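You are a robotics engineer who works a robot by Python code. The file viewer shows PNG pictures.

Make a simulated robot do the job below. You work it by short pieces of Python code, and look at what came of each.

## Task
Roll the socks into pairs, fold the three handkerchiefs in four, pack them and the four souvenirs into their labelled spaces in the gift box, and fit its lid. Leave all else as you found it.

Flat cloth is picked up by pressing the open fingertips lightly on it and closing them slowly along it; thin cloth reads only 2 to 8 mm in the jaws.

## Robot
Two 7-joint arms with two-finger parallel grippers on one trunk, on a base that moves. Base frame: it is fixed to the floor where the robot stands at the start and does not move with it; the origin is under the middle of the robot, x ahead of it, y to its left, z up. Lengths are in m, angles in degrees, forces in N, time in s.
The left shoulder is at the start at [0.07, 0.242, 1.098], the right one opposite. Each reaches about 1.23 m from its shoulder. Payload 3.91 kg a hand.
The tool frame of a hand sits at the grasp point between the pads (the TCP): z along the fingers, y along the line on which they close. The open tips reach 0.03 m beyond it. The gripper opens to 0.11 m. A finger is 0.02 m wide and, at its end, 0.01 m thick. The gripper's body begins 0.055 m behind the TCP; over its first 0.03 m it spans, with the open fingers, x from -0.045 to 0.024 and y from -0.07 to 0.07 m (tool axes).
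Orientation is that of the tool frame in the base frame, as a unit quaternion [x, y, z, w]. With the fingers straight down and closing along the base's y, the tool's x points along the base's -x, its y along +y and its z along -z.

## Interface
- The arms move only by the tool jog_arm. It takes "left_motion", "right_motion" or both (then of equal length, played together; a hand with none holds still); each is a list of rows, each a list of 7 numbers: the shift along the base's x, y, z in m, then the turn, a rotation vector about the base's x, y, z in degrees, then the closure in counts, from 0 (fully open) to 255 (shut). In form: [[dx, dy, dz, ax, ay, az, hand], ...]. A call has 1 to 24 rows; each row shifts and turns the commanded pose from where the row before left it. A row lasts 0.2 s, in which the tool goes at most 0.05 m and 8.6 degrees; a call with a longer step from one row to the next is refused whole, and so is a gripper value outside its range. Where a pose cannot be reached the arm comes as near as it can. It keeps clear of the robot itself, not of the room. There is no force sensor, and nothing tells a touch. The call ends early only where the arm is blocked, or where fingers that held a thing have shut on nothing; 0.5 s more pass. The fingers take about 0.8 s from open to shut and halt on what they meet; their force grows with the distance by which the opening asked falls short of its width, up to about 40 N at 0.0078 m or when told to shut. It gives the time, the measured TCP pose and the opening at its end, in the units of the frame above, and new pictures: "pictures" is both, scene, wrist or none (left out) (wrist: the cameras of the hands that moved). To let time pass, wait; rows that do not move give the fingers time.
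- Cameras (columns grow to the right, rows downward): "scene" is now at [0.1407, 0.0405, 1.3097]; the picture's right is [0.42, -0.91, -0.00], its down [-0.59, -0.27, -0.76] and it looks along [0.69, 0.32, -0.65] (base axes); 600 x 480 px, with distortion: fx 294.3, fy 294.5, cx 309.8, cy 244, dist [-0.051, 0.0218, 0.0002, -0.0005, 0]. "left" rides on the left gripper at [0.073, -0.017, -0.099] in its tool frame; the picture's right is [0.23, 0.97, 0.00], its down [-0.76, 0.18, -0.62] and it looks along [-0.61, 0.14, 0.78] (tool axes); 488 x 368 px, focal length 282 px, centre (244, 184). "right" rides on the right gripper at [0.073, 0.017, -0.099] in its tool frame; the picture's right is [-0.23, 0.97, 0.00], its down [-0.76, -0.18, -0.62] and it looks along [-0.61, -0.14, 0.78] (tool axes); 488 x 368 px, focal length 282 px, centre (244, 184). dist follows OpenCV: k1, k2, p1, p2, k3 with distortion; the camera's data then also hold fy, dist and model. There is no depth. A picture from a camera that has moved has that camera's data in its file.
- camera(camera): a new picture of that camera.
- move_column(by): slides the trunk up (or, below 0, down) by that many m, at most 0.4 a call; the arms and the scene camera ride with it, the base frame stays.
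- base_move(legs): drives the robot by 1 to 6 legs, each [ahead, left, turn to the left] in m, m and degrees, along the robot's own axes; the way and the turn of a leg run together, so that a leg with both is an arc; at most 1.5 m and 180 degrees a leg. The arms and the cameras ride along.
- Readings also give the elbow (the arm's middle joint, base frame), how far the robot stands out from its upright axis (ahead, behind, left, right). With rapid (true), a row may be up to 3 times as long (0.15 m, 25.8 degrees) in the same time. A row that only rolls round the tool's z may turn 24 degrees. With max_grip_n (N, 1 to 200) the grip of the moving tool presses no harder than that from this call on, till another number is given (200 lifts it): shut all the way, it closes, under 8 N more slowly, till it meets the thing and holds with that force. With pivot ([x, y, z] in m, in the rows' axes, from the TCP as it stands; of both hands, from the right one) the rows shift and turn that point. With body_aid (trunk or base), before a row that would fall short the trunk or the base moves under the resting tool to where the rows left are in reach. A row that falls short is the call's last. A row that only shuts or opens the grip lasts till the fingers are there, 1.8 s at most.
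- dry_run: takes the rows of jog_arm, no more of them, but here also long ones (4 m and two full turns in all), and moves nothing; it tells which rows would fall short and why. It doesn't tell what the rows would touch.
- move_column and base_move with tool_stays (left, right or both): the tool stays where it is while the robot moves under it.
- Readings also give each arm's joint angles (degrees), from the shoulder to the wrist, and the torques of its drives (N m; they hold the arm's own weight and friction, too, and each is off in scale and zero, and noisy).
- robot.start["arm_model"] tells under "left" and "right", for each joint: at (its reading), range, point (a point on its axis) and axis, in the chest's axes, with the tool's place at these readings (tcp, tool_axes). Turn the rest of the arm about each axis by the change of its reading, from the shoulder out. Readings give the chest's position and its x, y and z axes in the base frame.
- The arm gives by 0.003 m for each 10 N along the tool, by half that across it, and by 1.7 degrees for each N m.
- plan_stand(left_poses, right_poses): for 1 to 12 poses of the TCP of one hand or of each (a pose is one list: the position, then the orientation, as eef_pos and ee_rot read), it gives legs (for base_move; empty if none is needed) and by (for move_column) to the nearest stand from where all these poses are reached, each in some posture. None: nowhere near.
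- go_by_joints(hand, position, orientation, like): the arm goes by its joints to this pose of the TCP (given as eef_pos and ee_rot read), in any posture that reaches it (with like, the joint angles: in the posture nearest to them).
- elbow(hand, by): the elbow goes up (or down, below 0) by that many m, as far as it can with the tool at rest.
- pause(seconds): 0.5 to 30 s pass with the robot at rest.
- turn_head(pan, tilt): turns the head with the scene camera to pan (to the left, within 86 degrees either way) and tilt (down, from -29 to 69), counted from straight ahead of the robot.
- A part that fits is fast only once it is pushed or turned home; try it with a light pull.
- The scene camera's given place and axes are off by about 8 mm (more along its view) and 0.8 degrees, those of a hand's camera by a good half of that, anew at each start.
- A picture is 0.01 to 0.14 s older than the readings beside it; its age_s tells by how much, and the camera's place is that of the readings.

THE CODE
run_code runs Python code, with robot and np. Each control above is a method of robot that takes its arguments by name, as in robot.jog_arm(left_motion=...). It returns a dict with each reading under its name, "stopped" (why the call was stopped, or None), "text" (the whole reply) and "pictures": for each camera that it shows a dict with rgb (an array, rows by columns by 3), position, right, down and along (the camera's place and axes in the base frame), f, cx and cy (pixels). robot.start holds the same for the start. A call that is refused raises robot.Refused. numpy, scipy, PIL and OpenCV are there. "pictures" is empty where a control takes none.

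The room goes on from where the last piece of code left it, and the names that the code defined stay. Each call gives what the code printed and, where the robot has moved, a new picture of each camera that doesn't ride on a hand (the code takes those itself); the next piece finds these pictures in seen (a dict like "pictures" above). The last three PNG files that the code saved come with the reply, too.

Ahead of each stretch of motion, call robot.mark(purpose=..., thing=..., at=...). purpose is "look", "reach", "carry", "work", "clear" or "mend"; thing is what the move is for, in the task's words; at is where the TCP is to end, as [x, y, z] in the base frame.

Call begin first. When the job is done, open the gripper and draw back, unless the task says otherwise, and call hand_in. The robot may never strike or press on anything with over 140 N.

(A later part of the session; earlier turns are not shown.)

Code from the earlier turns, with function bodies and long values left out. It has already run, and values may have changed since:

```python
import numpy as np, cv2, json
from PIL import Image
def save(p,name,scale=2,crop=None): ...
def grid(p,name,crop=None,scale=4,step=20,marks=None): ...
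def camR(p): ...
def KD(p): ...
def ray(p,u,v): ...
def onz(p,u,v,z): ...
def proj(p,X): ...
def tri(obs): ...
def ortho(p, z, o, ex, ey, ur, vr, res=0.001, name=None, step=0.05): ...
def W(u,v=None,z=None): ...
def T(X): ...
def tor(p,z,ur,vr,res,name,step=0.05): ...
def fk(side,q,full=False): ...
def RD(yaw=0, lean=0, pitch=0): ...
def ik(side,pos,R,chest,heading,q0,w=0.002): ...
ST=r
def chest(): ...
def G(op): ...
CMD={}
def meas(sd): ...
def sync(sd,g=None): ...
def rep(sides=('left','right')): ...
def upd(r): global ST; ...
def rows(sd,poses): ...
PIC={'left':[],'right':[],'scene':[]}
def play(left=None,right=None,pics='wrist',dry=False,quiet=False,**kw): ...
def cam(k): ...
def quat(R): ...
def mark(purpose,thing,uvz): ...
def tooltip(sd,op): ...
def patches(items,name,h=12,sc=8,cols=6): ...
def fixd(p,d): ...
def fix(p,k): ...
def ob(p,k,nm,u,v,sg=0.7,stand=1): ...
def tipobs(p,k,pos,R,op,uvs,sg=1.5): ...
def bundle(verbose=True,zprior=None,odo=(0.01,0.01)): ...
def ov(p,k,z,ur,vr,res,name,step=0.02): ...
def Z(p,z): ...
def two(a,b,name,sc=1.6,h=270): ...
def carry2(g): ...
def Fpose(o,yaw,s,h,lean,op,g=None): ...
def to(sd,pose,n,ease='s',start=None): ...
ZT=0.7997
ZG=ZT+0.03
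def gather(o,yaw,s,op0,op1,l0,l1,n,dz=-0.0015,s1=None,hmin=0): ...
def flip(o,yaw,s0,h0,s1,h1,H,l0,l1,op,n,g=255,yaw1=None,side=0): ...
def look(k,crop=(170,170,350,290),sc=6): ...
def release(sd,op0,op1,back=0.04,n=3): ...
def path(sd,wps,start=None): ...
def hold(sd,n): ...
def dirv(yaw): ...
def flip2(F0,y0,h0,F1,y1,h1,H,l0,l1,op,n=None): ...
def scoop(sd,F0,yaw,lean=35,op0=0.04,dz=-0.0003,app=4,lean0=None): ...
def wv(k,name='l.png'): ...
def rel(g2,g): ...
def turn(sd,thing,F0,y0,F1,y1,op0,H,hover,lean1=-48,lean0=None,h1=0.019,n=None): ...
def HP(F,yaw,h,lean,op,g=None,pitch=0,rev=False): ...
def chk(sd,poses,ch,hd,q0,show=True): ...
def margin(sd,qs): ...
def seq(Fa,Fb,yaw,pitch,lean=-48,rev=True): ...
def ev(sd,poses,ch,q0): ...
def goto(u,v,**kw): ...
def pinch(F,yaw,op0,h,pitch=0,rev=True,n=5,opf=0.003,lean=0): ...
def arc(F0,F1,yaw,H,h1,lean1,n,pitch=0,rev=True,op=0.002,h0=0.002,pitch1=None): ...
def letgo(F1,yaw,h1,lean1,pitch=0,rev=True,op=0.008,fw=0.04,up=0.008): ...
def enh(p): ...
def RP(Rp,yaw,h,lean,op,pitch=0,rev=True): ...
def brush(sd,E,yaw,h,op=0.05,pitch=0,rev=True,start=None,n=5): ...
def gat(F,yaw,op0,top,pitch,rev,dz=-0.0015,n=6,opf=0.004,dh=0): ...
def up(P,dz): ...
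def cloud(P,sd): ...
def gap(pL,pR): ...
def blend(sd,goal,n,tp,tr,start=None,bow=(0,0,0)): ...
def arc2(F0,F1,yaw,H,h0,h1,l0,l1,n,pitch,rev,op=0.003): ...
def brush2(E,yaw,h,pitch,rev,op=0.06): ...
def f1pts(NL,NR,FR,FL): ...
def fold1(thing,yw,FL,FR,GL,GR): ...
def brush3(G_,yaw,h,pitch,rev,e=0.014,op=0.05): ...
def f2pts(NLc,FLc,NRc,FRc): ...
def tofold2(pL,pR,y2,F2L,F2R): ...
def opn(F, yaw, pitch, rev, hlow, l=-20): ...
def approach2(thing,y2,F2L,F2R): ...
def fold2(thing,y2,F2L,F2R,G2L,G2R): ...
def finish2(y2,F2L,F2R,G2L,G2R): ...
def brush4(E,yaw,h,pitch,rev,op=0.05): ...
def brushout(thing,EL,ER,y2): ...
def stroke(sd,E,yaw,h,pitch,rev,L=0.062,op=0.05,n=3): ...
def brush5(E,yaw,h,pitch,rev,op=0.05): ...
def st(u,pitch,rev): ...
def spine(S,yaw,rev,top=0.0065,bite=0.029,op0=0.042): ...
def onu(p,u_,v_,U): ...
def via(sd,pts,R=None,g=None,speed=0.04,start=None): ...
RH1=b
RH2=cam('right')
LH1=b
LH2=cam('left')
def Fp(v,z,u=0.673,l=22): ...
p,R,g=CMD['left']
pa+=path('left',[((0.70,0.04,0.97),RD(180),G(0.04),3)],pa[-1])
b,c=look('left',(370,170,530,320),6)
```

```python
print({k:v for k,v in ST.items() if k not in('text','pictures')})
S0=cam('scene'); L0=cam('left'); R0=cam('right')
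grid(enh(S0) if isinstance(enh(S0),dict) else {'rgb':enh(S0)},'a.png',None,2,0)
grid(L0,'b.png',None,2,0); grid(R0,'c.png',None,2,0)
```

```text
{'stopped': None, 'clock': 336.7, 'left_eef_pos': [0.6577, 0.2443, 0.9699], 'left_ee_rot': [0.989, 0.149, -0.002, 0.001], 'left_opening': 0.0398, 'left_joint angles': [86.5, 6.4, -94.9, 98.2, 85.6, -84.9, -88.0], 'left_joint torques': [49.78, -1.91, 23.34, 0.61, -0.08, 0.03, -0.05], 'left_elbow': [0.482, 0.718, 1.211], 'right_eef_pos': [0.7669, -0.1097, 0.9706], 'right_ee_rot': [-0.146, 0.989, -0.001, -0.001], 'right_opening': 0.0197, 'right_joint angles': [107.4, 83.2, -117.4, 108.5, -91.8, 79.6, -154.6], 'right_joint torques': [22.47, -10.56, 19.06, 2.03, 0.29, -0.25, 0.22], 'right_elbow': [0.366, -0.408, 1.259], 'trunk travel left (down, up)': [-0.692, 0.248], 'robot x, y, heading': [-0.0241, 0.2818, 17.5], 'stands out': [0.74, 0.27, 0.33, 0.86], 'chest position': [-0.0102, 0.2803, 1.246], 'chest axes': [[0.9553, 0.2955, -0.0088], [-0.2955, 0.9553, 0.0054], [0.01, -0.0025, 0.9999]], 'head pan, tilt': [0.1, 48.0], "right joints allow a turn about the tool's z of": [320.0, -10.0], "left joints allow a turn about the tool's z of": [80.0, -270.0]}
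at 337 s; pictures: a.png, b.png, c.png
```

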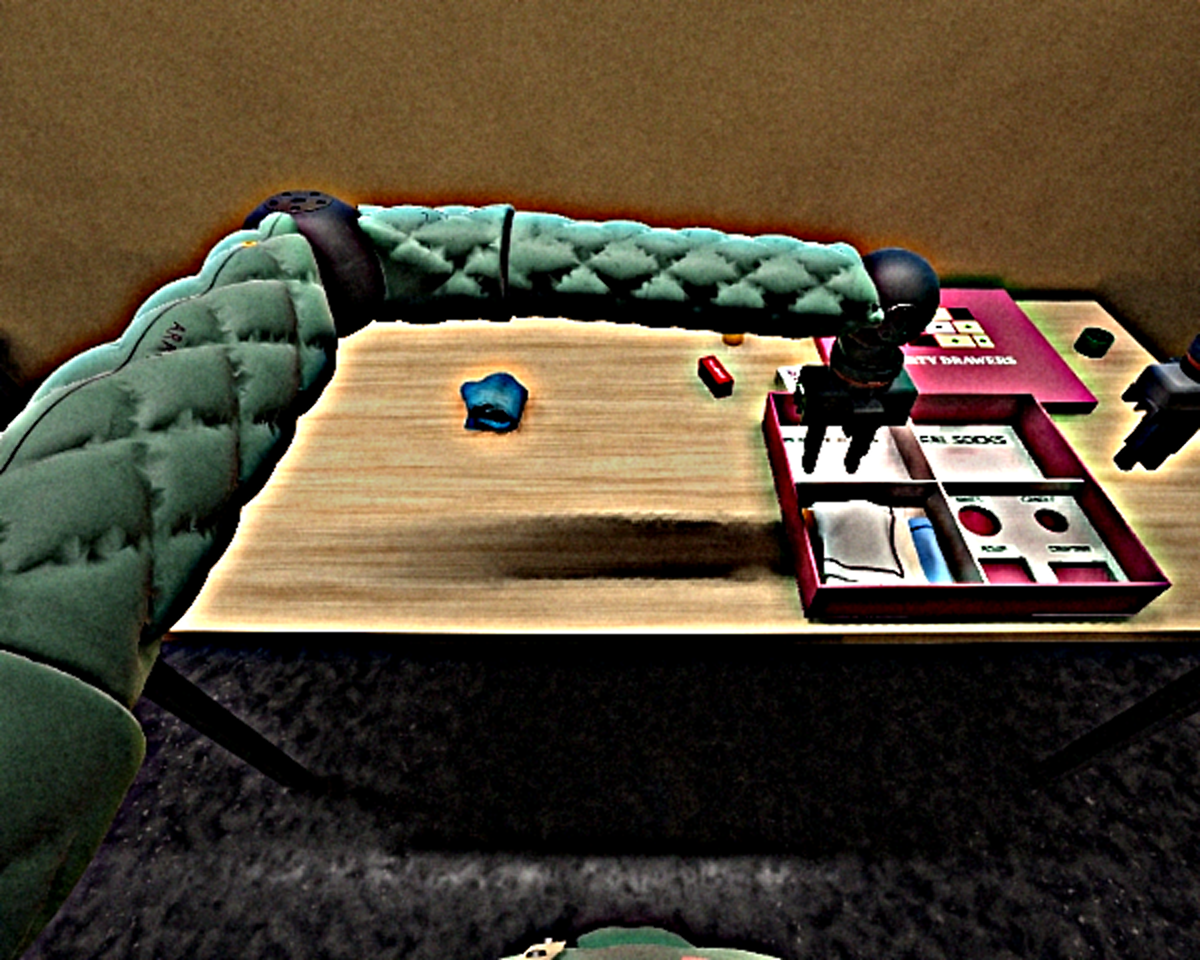

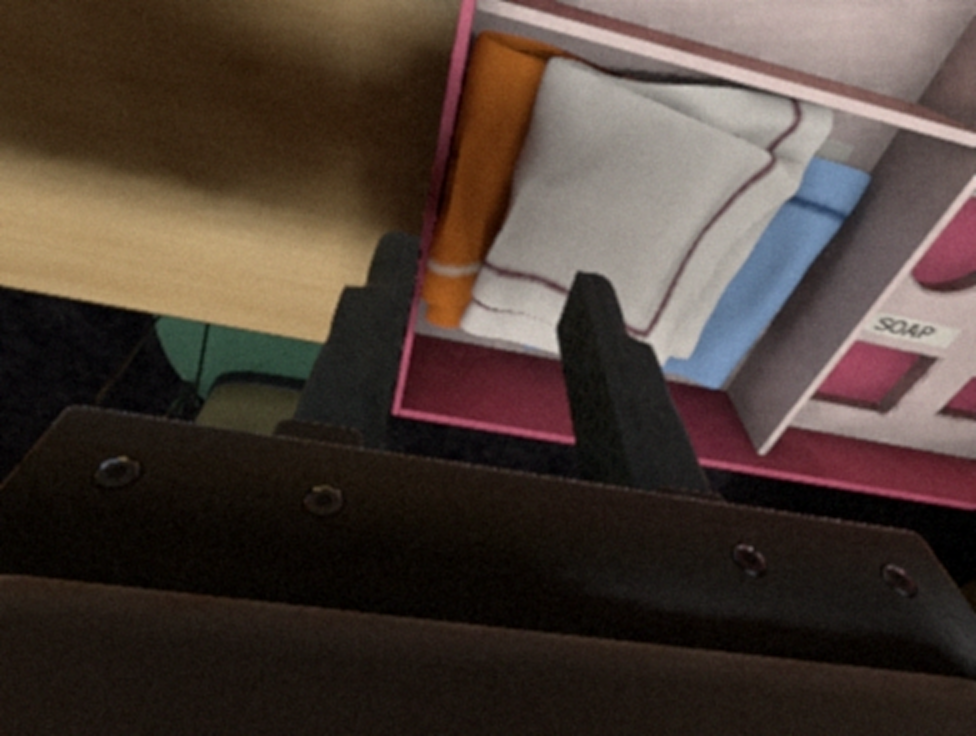

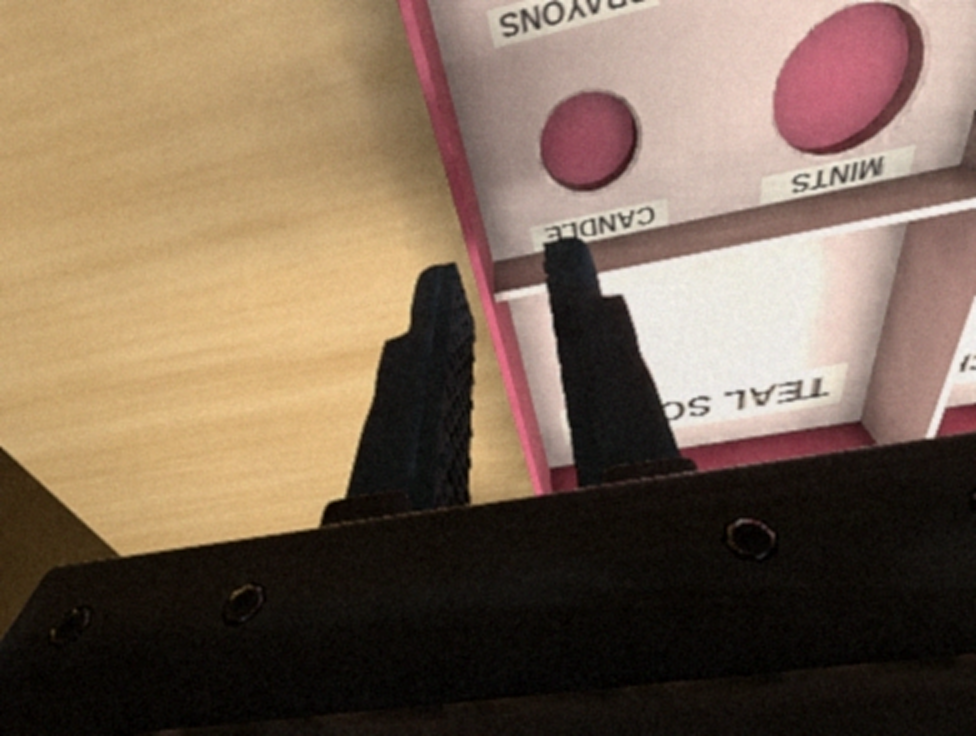

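```python
gL=(W(0.965,0.965,0.955),RD(0),G(0.11)); gR=(W(0.96,0.497,0.955),RD(0),G(0.11))
n=26
# left: turn from 180 to 0 by way of -90
pL=[];p0=CMD['left'][0]
for i in range(1,n+1):
    t=i/n; t=0.75*t+0.25*t*t*(3-2*t)
    pL.append((p0+(gL[0]-p0)*t+np.array([0,0,0.015])*np.sin(np.pi*t),RD(-180+180*t),int(round(CMD['left'][2]+(gL[2]-CMD['left'][2])*i/n))))
pR=blend('right',gR,n,(0,n),(0,n),bow=(0,0,0.015))
print(gap(pL,pR))
print(max(np.linalg.norm(a[0]-b[0]) for a,b in zip(pL,pL[1:])))
play(pL,pR,dry=True)
```

```text
[0.228 0.23  0.233 0.236 0.239 0.243 0.248 0.254 0.26  0.268 0.277 0.288 0.295 0.293 0.286 0.281 0.277 0.275 0.275 0.277 0.281 0.286 0.293 0.301
 0.311 0.322]
0.04161419548644507
every row is in reach
at 337 s; pictures: scene
```

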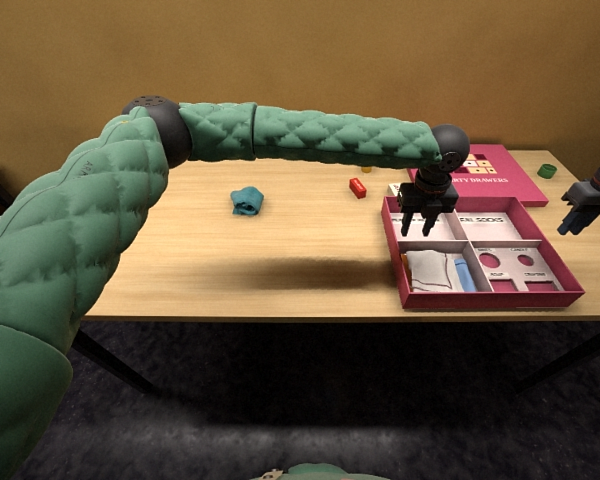

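```python
n=24
pL=[];p0=CMD['left'][0]
for i in range(1,n+1):
    t=i/n; t=0.75*t+0.25*t*t*(3-2*t)
    pL.append((p0+(gL[0]-p0)*t+np.array([0,0,0.015])*np.sin(np.pi*t),RD(-180+180*t),int(round(CMD['left'][2]+(gL[2]-CMD['left'][2])*i/n))))
pR=blend('right',gR,n,(0,n),(0,n),bow=(0,0,0.015))
mark('reach','the rolled pairs of socks',(0.965,0.965,0.955))
play(pL,pR)
L1=cam('left');R1=cam('right');S1=cam('scene')
grid(L1,'a.png',None,2,0); grid(R1,'b.png',None,2,0)
ov(L1,'left',0.825,(0.87,1.08),(0.86,1.07),0.0004,'c1.png'); ov(R1,'right',0.825,(0.87,1.08),(0.39,0.60),0.0004,'c2.png')
a=Image.open('c1.png');b=Image.open('c2.png');I=Image.new('RGB',(a.width+b.width,max(a.height,b.height)));I.paste(a,(0,0));I.paste(b,(a.width,0));I.save('c.png')
```

```text
left uvz [0.9649 0.9664 0.953 ] err mm [-0.1  1.4 -2. ] ang 0.2 op 0.1096 q [ 84.  57. -92.  61.  90. -82.   3.] tq [46.89, 1.68, 19.94, -0.58, -0.06, 0.0, -0.07]
right uvz [0.9608 0.4979 0.9549] err mm [ 0.8  0.9 -0.1] ang 0.4 op 0.1099 q [  92.   -2. -107.   60.  -79.   76. -120.] tq [56.39, 4.34, 16.63, -1.82, 0.35, -0.25, 0.16]
at 343 s; pictures: scene, c1.png, c2.png, c.png
```

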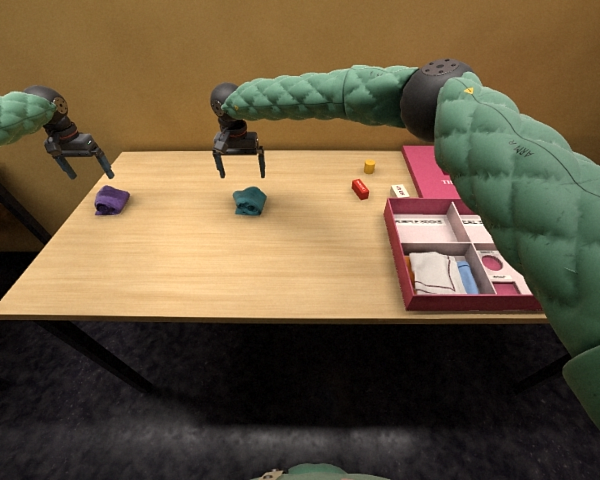

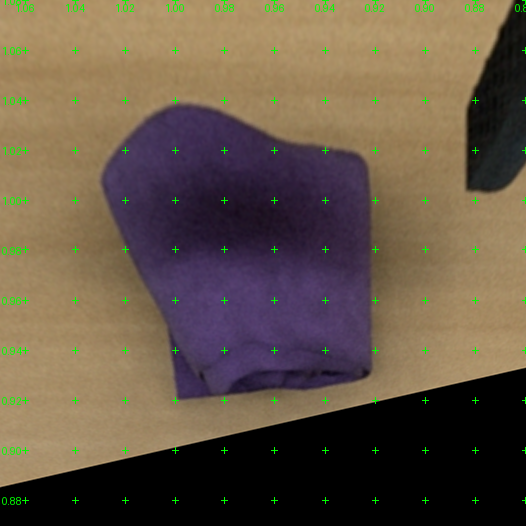

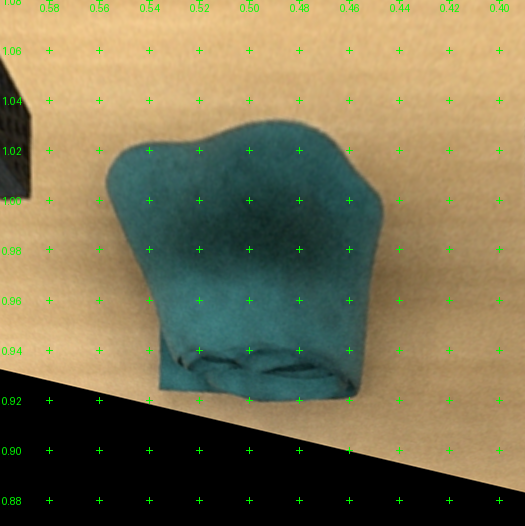

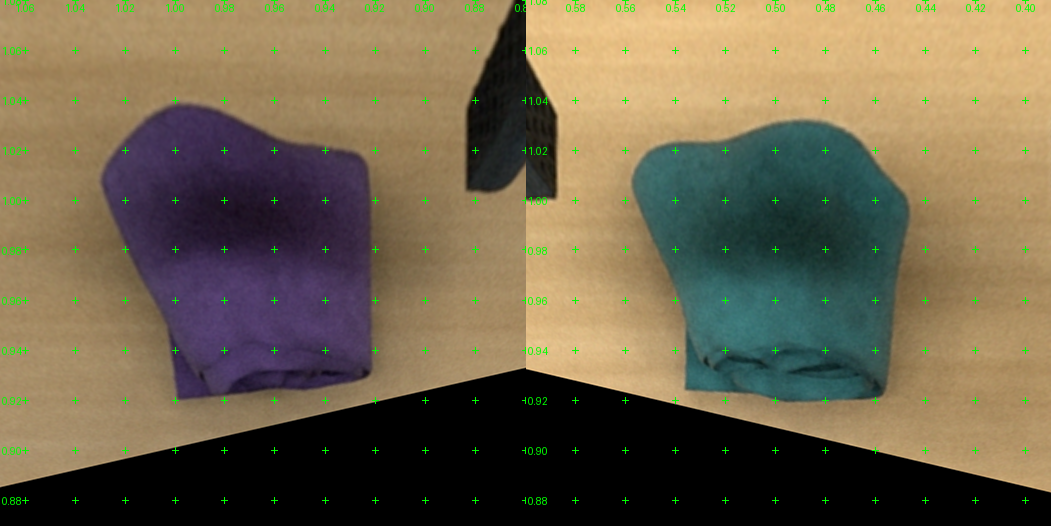

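```python
mark('reach','the rolled pairs of socks',(0.973,0.968,ZG+0.001))
pL=path('left',[((0.973,0.968,0.87),RD(0),G(0.11),4,'i'),((0.973,0.968,ZG+0.001),RD(0),G(0.11),3,'o')])
pR=path('right',[((0.972,0.497,0.87),RD(0),G(0.11),4,'i'),((0.972,0.497,ZG+0.0005),RD(0),G(0.11),3,'o')])
pL+=path('left',[(None,None,G(0.055),6)],pL[-1]); pR+=path('right',[(None,None,G(0.055),6)],pR[-1])
play(pL,pR)
L2=cam('left');R2=cam('right');S2=cam('scene')
def g75(p): return {'rgb':np.clip((p['rgb']/255.)**0.7*255,0,255).astype(np.uint8)}
grid(g75(L2),'a.png',(60,0,460,270),2.5,0); grid(g75(R2),'b.png',(30,0,430,270),2.5,0); grid(g75(S2),'c.png',(60,150,300,250),5,0)
```

```text
left uvz [0.9731 0.9694 0.8302] err mm [ 0.1  1.4 -0.5] ang 0.1 op 0.0539 q [ 77.  52. -93.  52.  92. -74.   0.] tq [44.31, 3.94, 15.3, -1.38, 0.04, 0.21, -0.09]
right uvz [0.9728 0.4976 0.8305] err mm [0.8 0.6 0.3] ang 0.5 op 0.0539 q [  84.   -5. -109.   50.  -82.   72. -124.] tq [52.69, -0.12, 13.66, -1.49, 0.13, -0.52, 0.27]
at 348 s; pictures: scene, a.png, b.png, c.png
```

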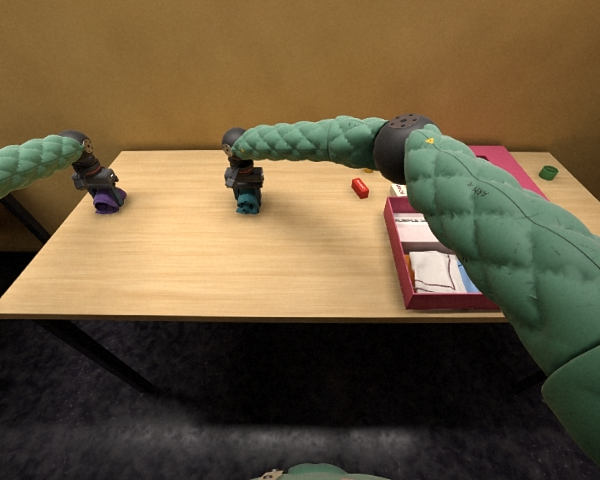

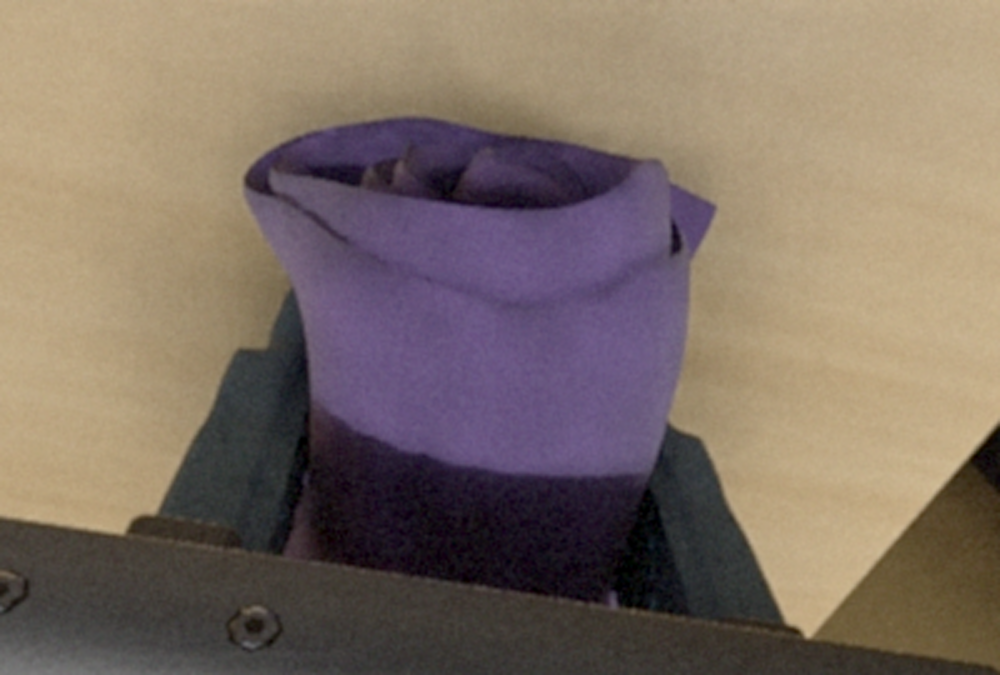

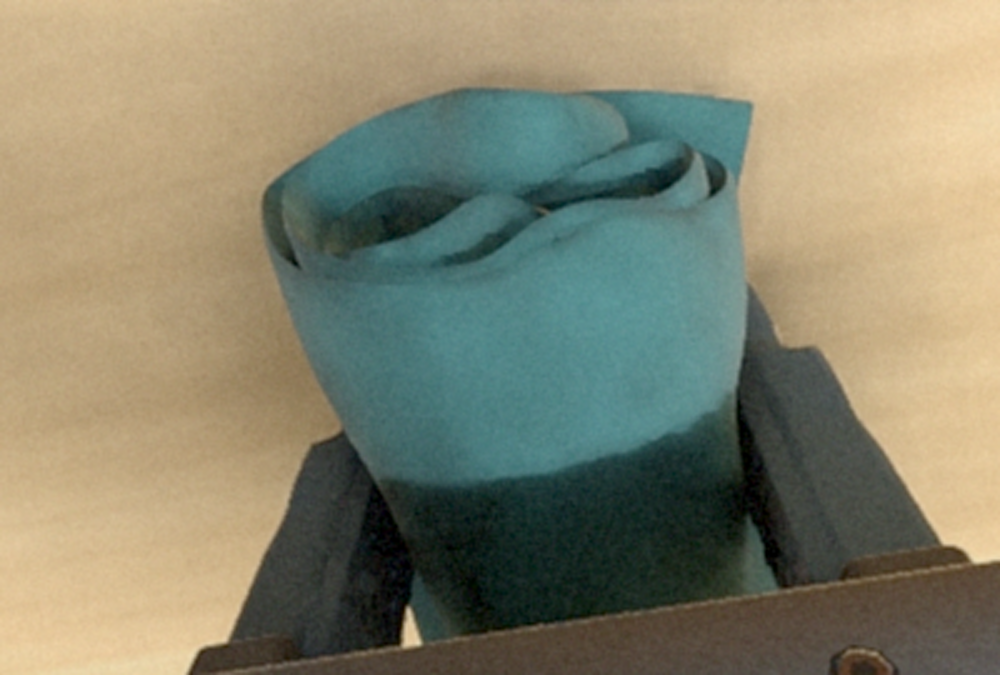

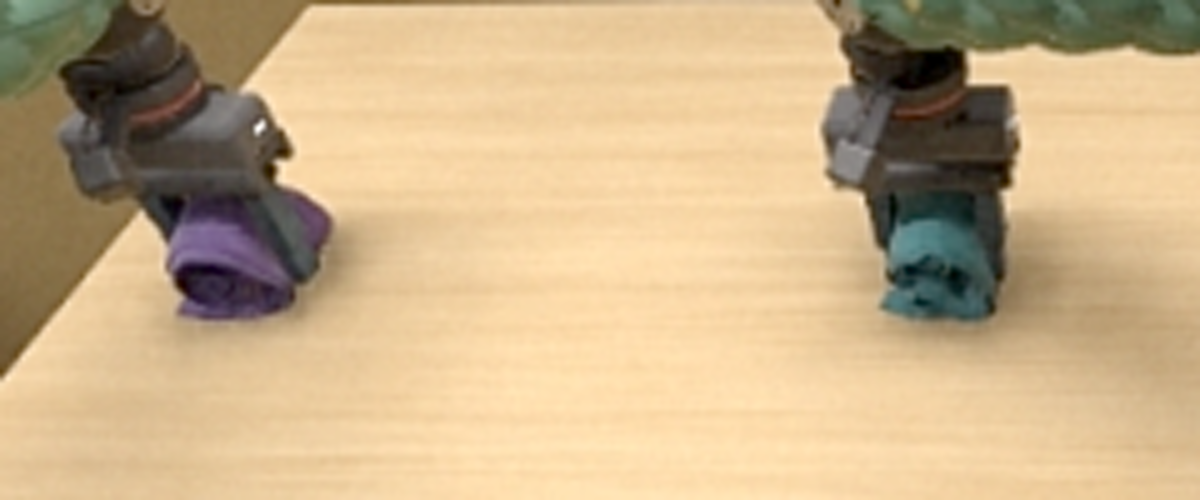

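```python
mark('carry','the rolled pairs of socks',(0.96,0.95,0.89))
pL=path('left',[(None,None,G(0.04),3),((0.965,0.96,0.885),RD(0),G(0.04),5,'s')])
pR=path('right',[(None,None,G(0.04),3),((0.965,0.49,0.885),RD(0),G(0.04),5,'s')])
play(pL,pR)
L2=cam('left');R2=cam('right');S2=cam('scene')
grid(g75(L2),'a.png',(60,0,460,270),2.5,0); grid(g75(R2),'b.png',(30,0,430,270),2.5,0); grid(g75(S2),'c.png',(60,140,300,240),5,0)
```

```text
left uvz [0.9644 0.9602 0.8845] err mm [-0.6  0.2 -0.5] ang 0.3 op 0.0395 q [ 81.  56. -93.  59.  91. -78.   3.] tq [47.42, 2.87, 20.1, -1.18, 0.01, 0.01, -0.11]
right uvz [0.966  0.4894 0.8849] err mm [ 1.  -0.6 -0.1] ang 0.2 op 0.0393 q [  89.   -2. -109.   57.  -81.   73. -122.] tq [56.8, 2.1, 15.9, -1.04, 0.29, -0.1, 0.37]
at 352 s; pictures: scene, a.png, b.png, c.png
```

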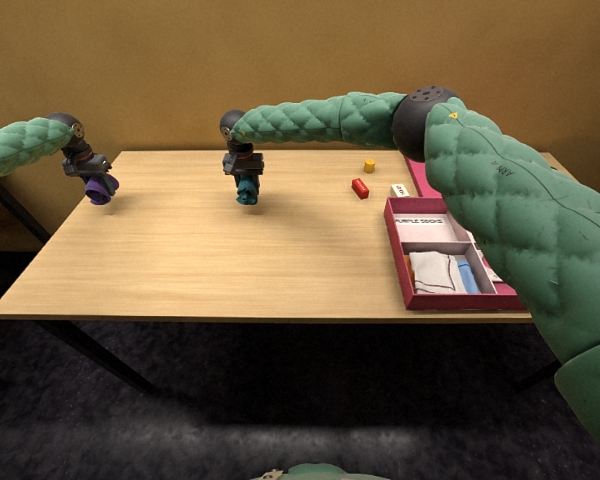

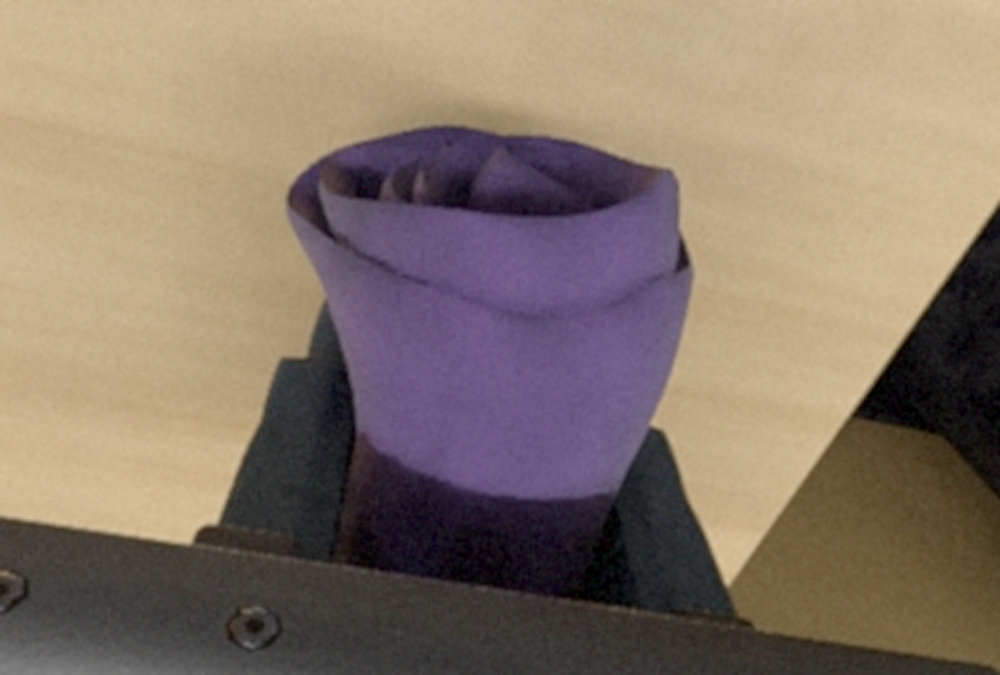

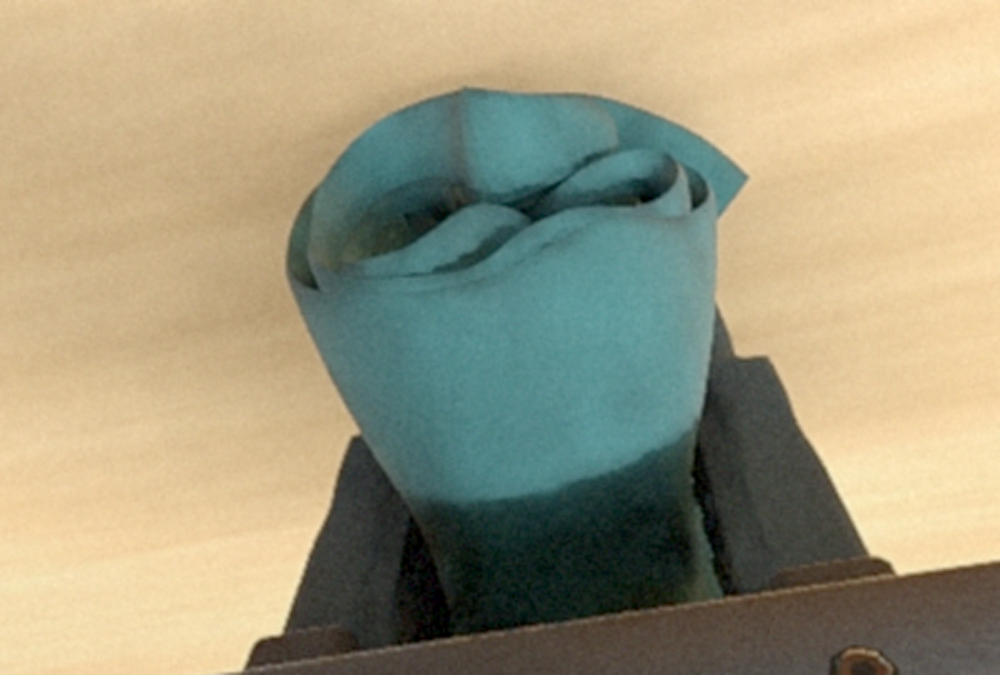

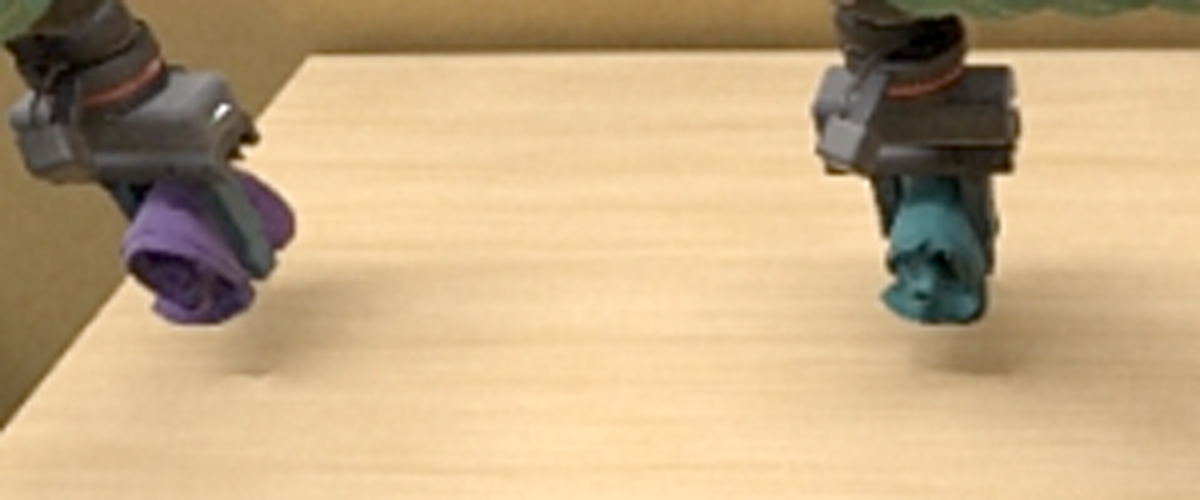

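```python
pL=via('left',[(0.93,0.80,0.945),(0.86,0.25,0.96),(0.834,-0.04,0.95)],speed=0.0495)
pR=via('right',[(0.93,0.36,0.945),(0.86,0.0,0.96),(0.834,-0.247,0.95)],speed=0.0385)
print(len(pL),len(pR),gap(pL,pR))
print(max(np.linalg.norm(a[0]-b[0]) for a,b in zip(pL,pL[1:])))
play(pL,pR,dry=True)
```

```text
24 23 [0.317 0.309 0.301 0.292 0.282 0.272 0.262 0.252 0.242 0.231 0.22  0.209 0.198 0.187 0.176 0.165 0.154 0.143 0.133 0.122 0.112 0.102 0.092 0.061]
0.0489148025787089
every row is in reach
at 354 s; pictures: scene
```

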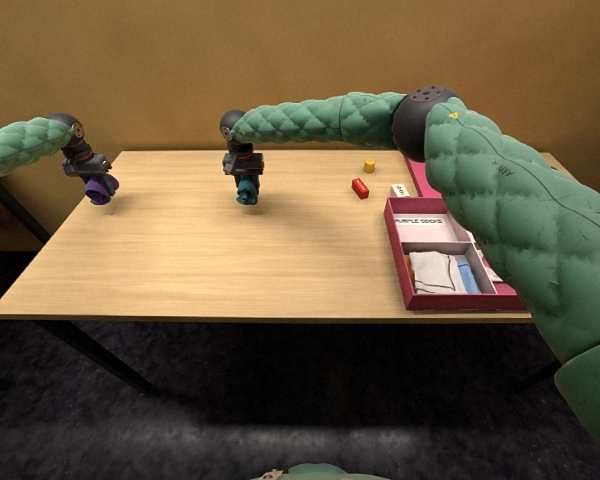

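```python
mark('carry','the rolled pairs of socks',(0.834,-0.04,0.836))
pR=via('right',[(0.93,0.36,0.945),(0.86,0.0,0.96),(0.834,-0.247,0.95)],speed=0.0375)
play(pL,pR)
L3=cam('left');R3=cam('right');S3=cam('scene')
grid(g75(L3),'a.png',(0,0,488,270),2.2,0); grid(g75(R3),'b.png',(0,0,488,270),2.2,0); grid(g75(S3),'c.png',(360,120,600,320),4.5,0)
```

```text
left uvz [ 0.8327 -0.0408  0.95  ] err mm [-1.3 -0.8  0. ] ang 0.2 op 0.0395 q [ 84.  -5. -93.  71.  85. -86.  76.] tq [55.01, -2.95, 22.21, 0.78, 0.03, 0.05, -0.07]
right uvz [ 0.8346 -0.2481  0.95  ] err mm [ 0.6 -1.1  0. ] ang 0.3 op 0.0393 q [ 102.   66. -116.   96.  -87.   74. -151.] tq [35.99, -4.88, 19.82, 0.28, 0.3, -0.21, 0.28]
at 360 s; pictures: scene, a.png, b.png, c.png
```

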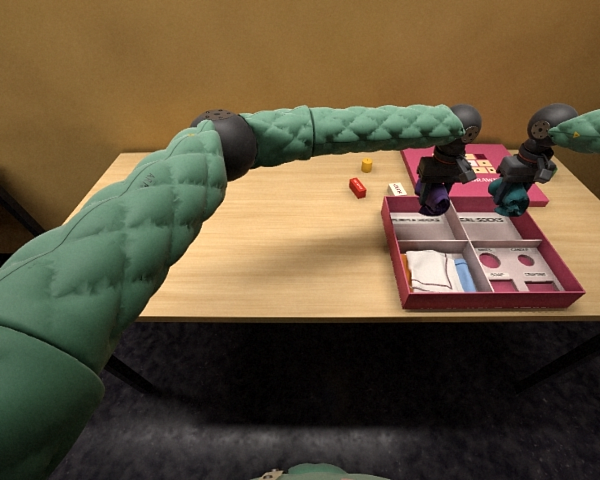

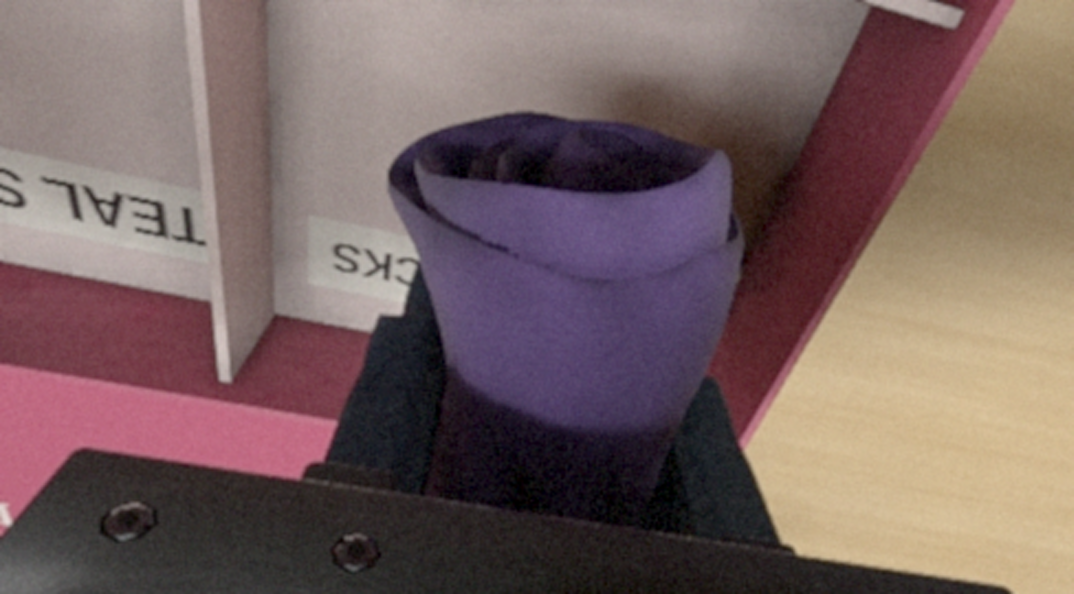

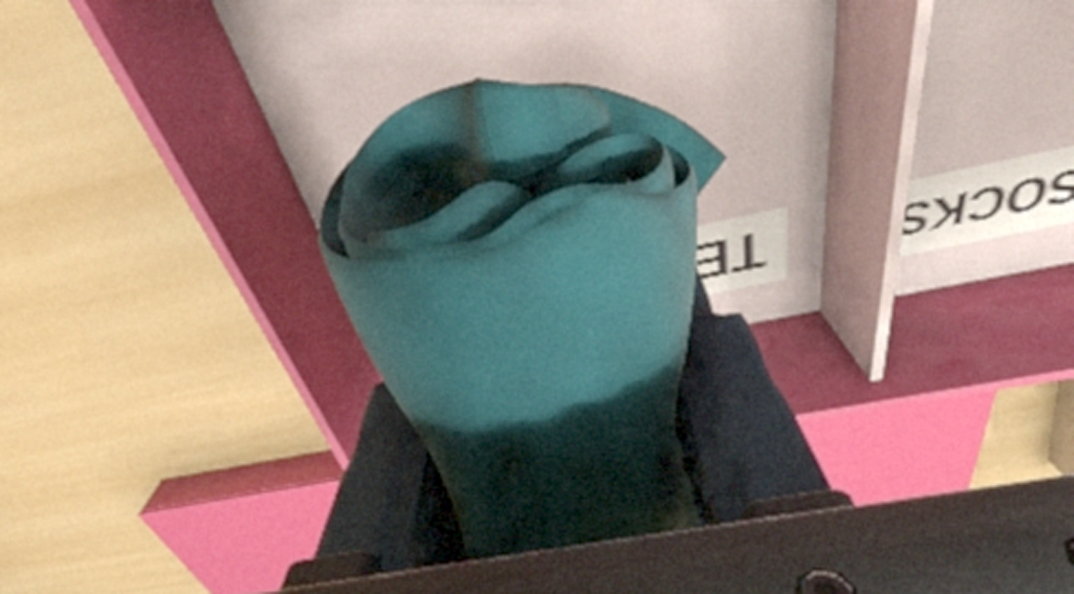

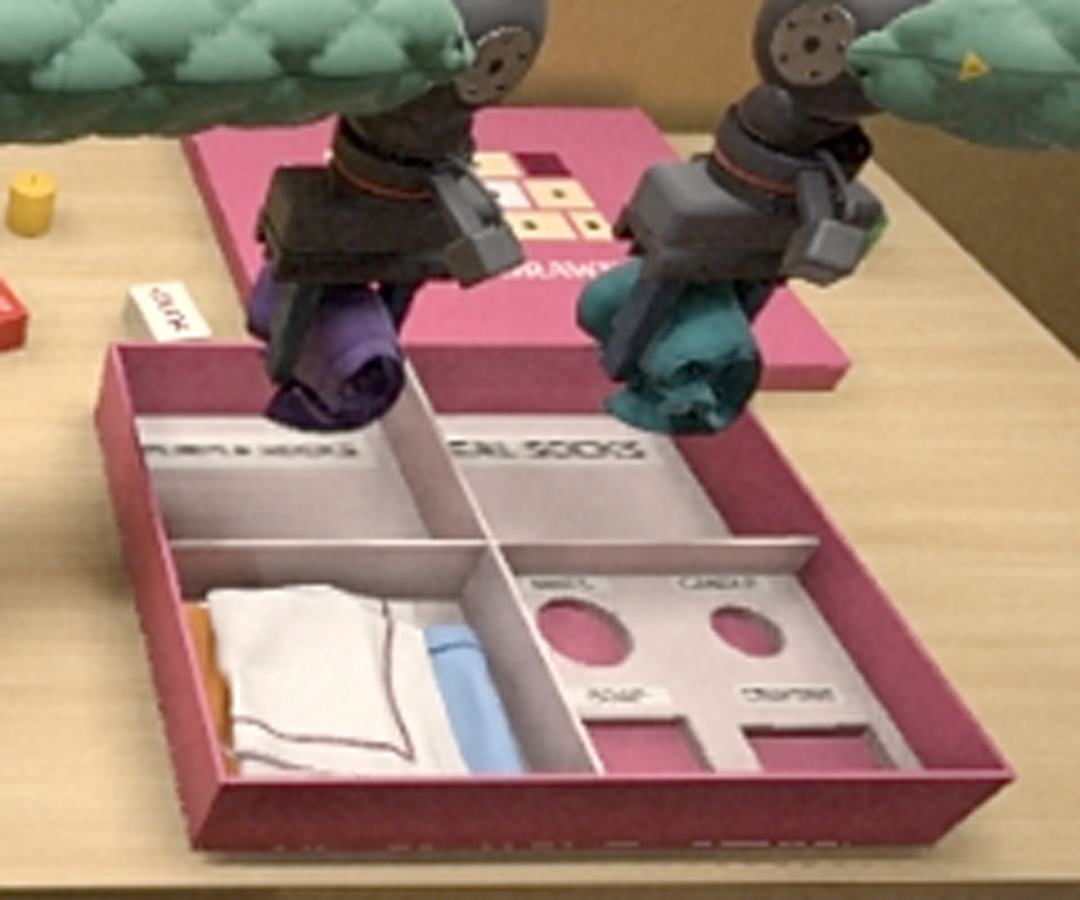

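```python
X,e=tri([(fix(L3,'left'),178/2.2-.3,202/2.2-.3),(fix(R3,'right'),746/2.2-.3,235/2.2-.3)]); print(T(X),e)
zf=T(X)[2]
assert 0.798<zf<0.809
zz=0.838
pL=path('left',[((0.835,-0.04,0.87),RD(0),G(0.04),3,'i'),((0.835,-0.04,zz),RD(0),G(0.04),3,'o'),(None,None,G(0.105),7)])
pR=path('right',[((0.835,-0.246,0.87),RD(0),G(0.04),3,'i'),((0.835,-0.246,zz),RD(0),G(0.04),3,'o'),(None,None,G(0.105),7)])
play(pL,pR)
L4=cam('left');R4=cam('right');S4=cam('scene')
grid(g75(L4),'a.png',(0,0,488,270),2.2,0); grid(g75(R4),'b.png',(0,0,488,270),2.2,0); grid(g75(S4),'c.png',(360,120,600,320),4.5,0)
```

```text
[ 0.8812 -0.1785  0.8041] [0.0011, 0.0011]
left uvz [ 0.8342 -0.0398  0.8379] err mm [-0.8  0.2 -0.1] ang 0.4 op 0.1046 q [ 78.  -6. -97.  66.  81. -80.  74.] tq [54.45, -4.61, 21.06, 1.66, -0.02, 0.05, -0.08]
right uvz [ 0.8359 -0.2457  0.8385] err mm [0.9 0.3 0.5] ang 0.2 op 0.1044 q [  94.   62. -119.   92.  -89.   65. -150.] tq [37.51, -0.6, 18.33, -0.01, 0.36, -0.18, 0.19]
at 374 s; pictures: scene, a.png, b.png, c.png
```

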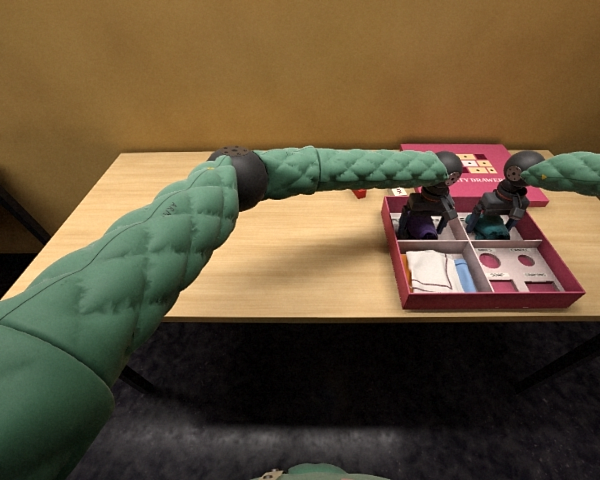

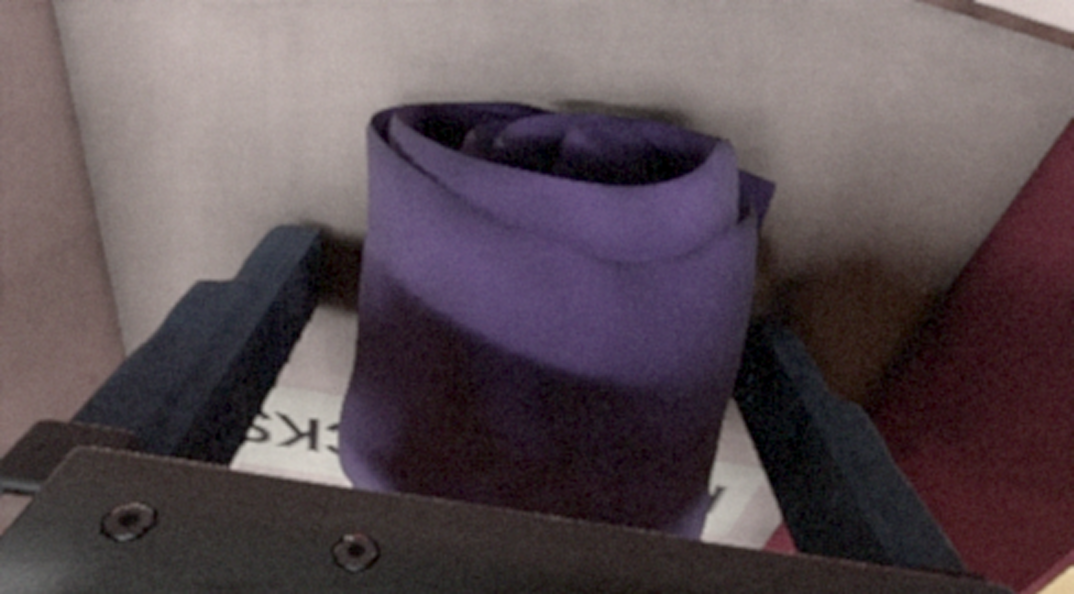

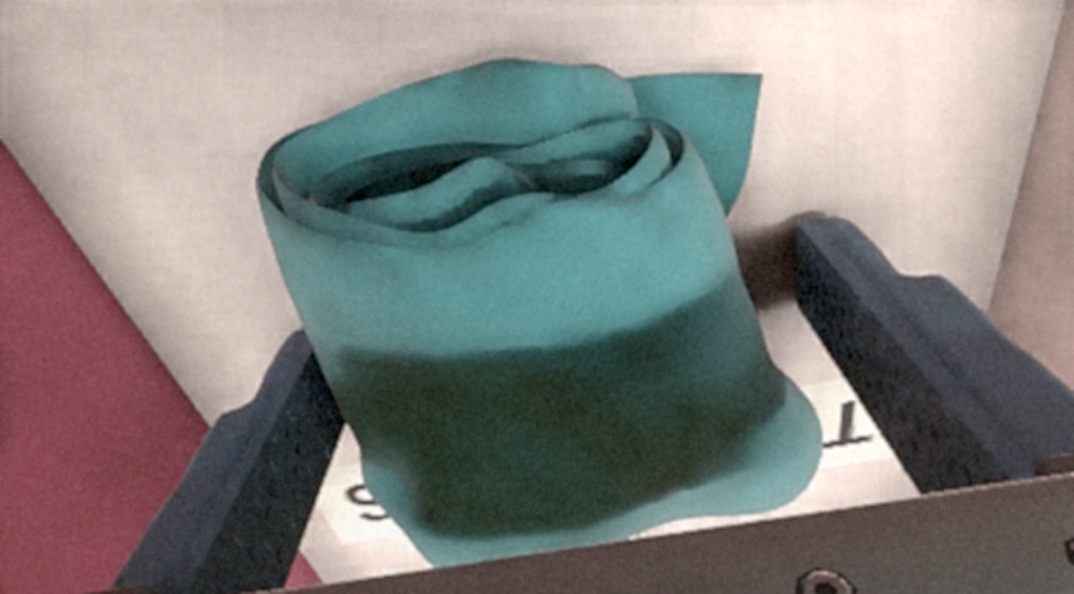

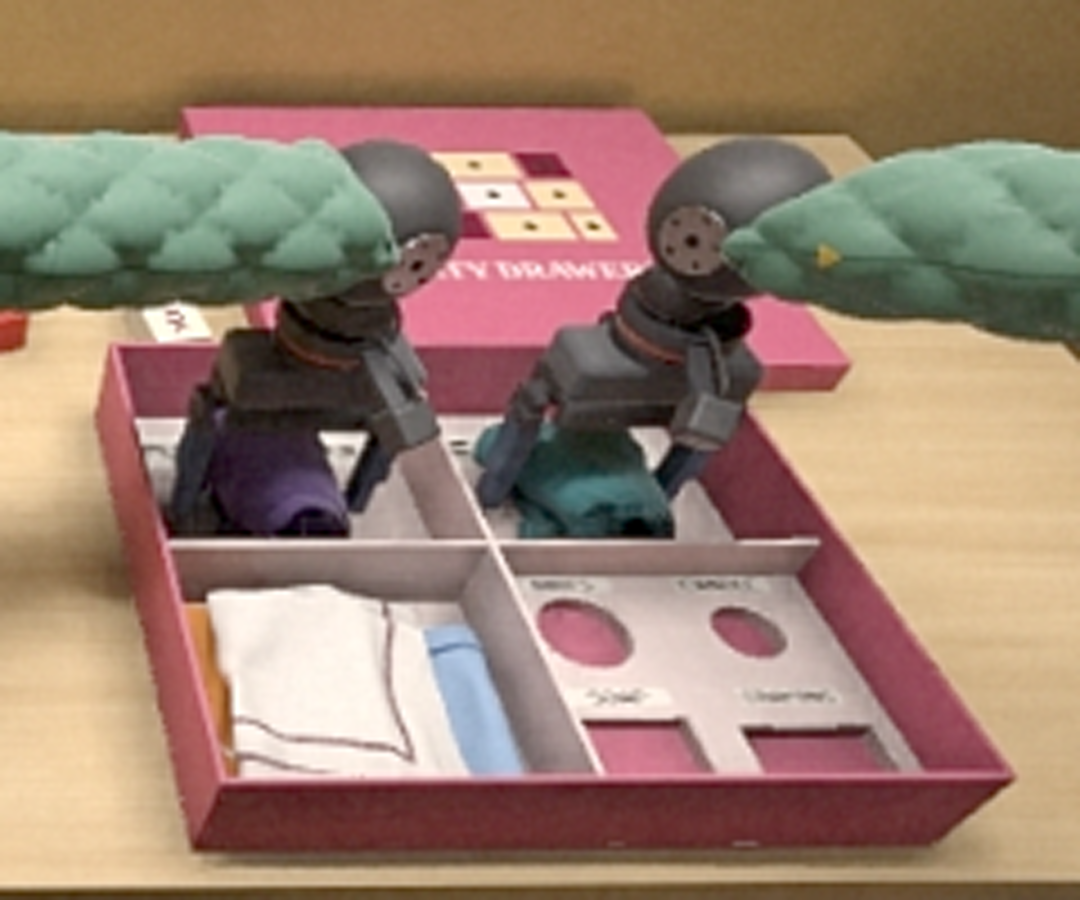

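```python
def sheet(ims,name,cols=2):
    w=max(i.width for i in ims);h=max(i.height for i in ims);r=(len(ims)+cols-1)//cols
    I=Image.new('RGB',(w*cols,h*r))
    for k,i in enumerate(ims): I.paste(i,((k%cols)*w,(k//cols)*h))
    I.save(name)
ims=[]
for p,k in[(RH1,'right'),(RH2,'right'),(LH1,'left'),(LH2,'left'),(R0,'right'),(S4,'scene')]:
    print(T(np.array(p['position'])))
    q=dict(p);q['rgb']=g75(p)['rgb']
    ov(q,k,0.82,(0.57,0.77),(-0.36,-0.13),0.0004,'/tmp/t.png'); ims.append(Image.open('/tmp/t.png').copy())
sheet(ims,'a.png',3)
print(len(PIC['left']),len(PIC['right']),len(PIC['scene']))
```

```text
[ 0.5953 -0.0828  1.0504]
[ 0.6271 -0.3122  1.0702]
[ 0.7443 -0.0755  1.0995]
[ 0.7437 -0.0909  1.1041]
[ 0.6276 -0.3129  1.0706]
[0.2125 0.2696 1.4456]
151 141 48
at 374 s; pictures: t.png, a.png
```

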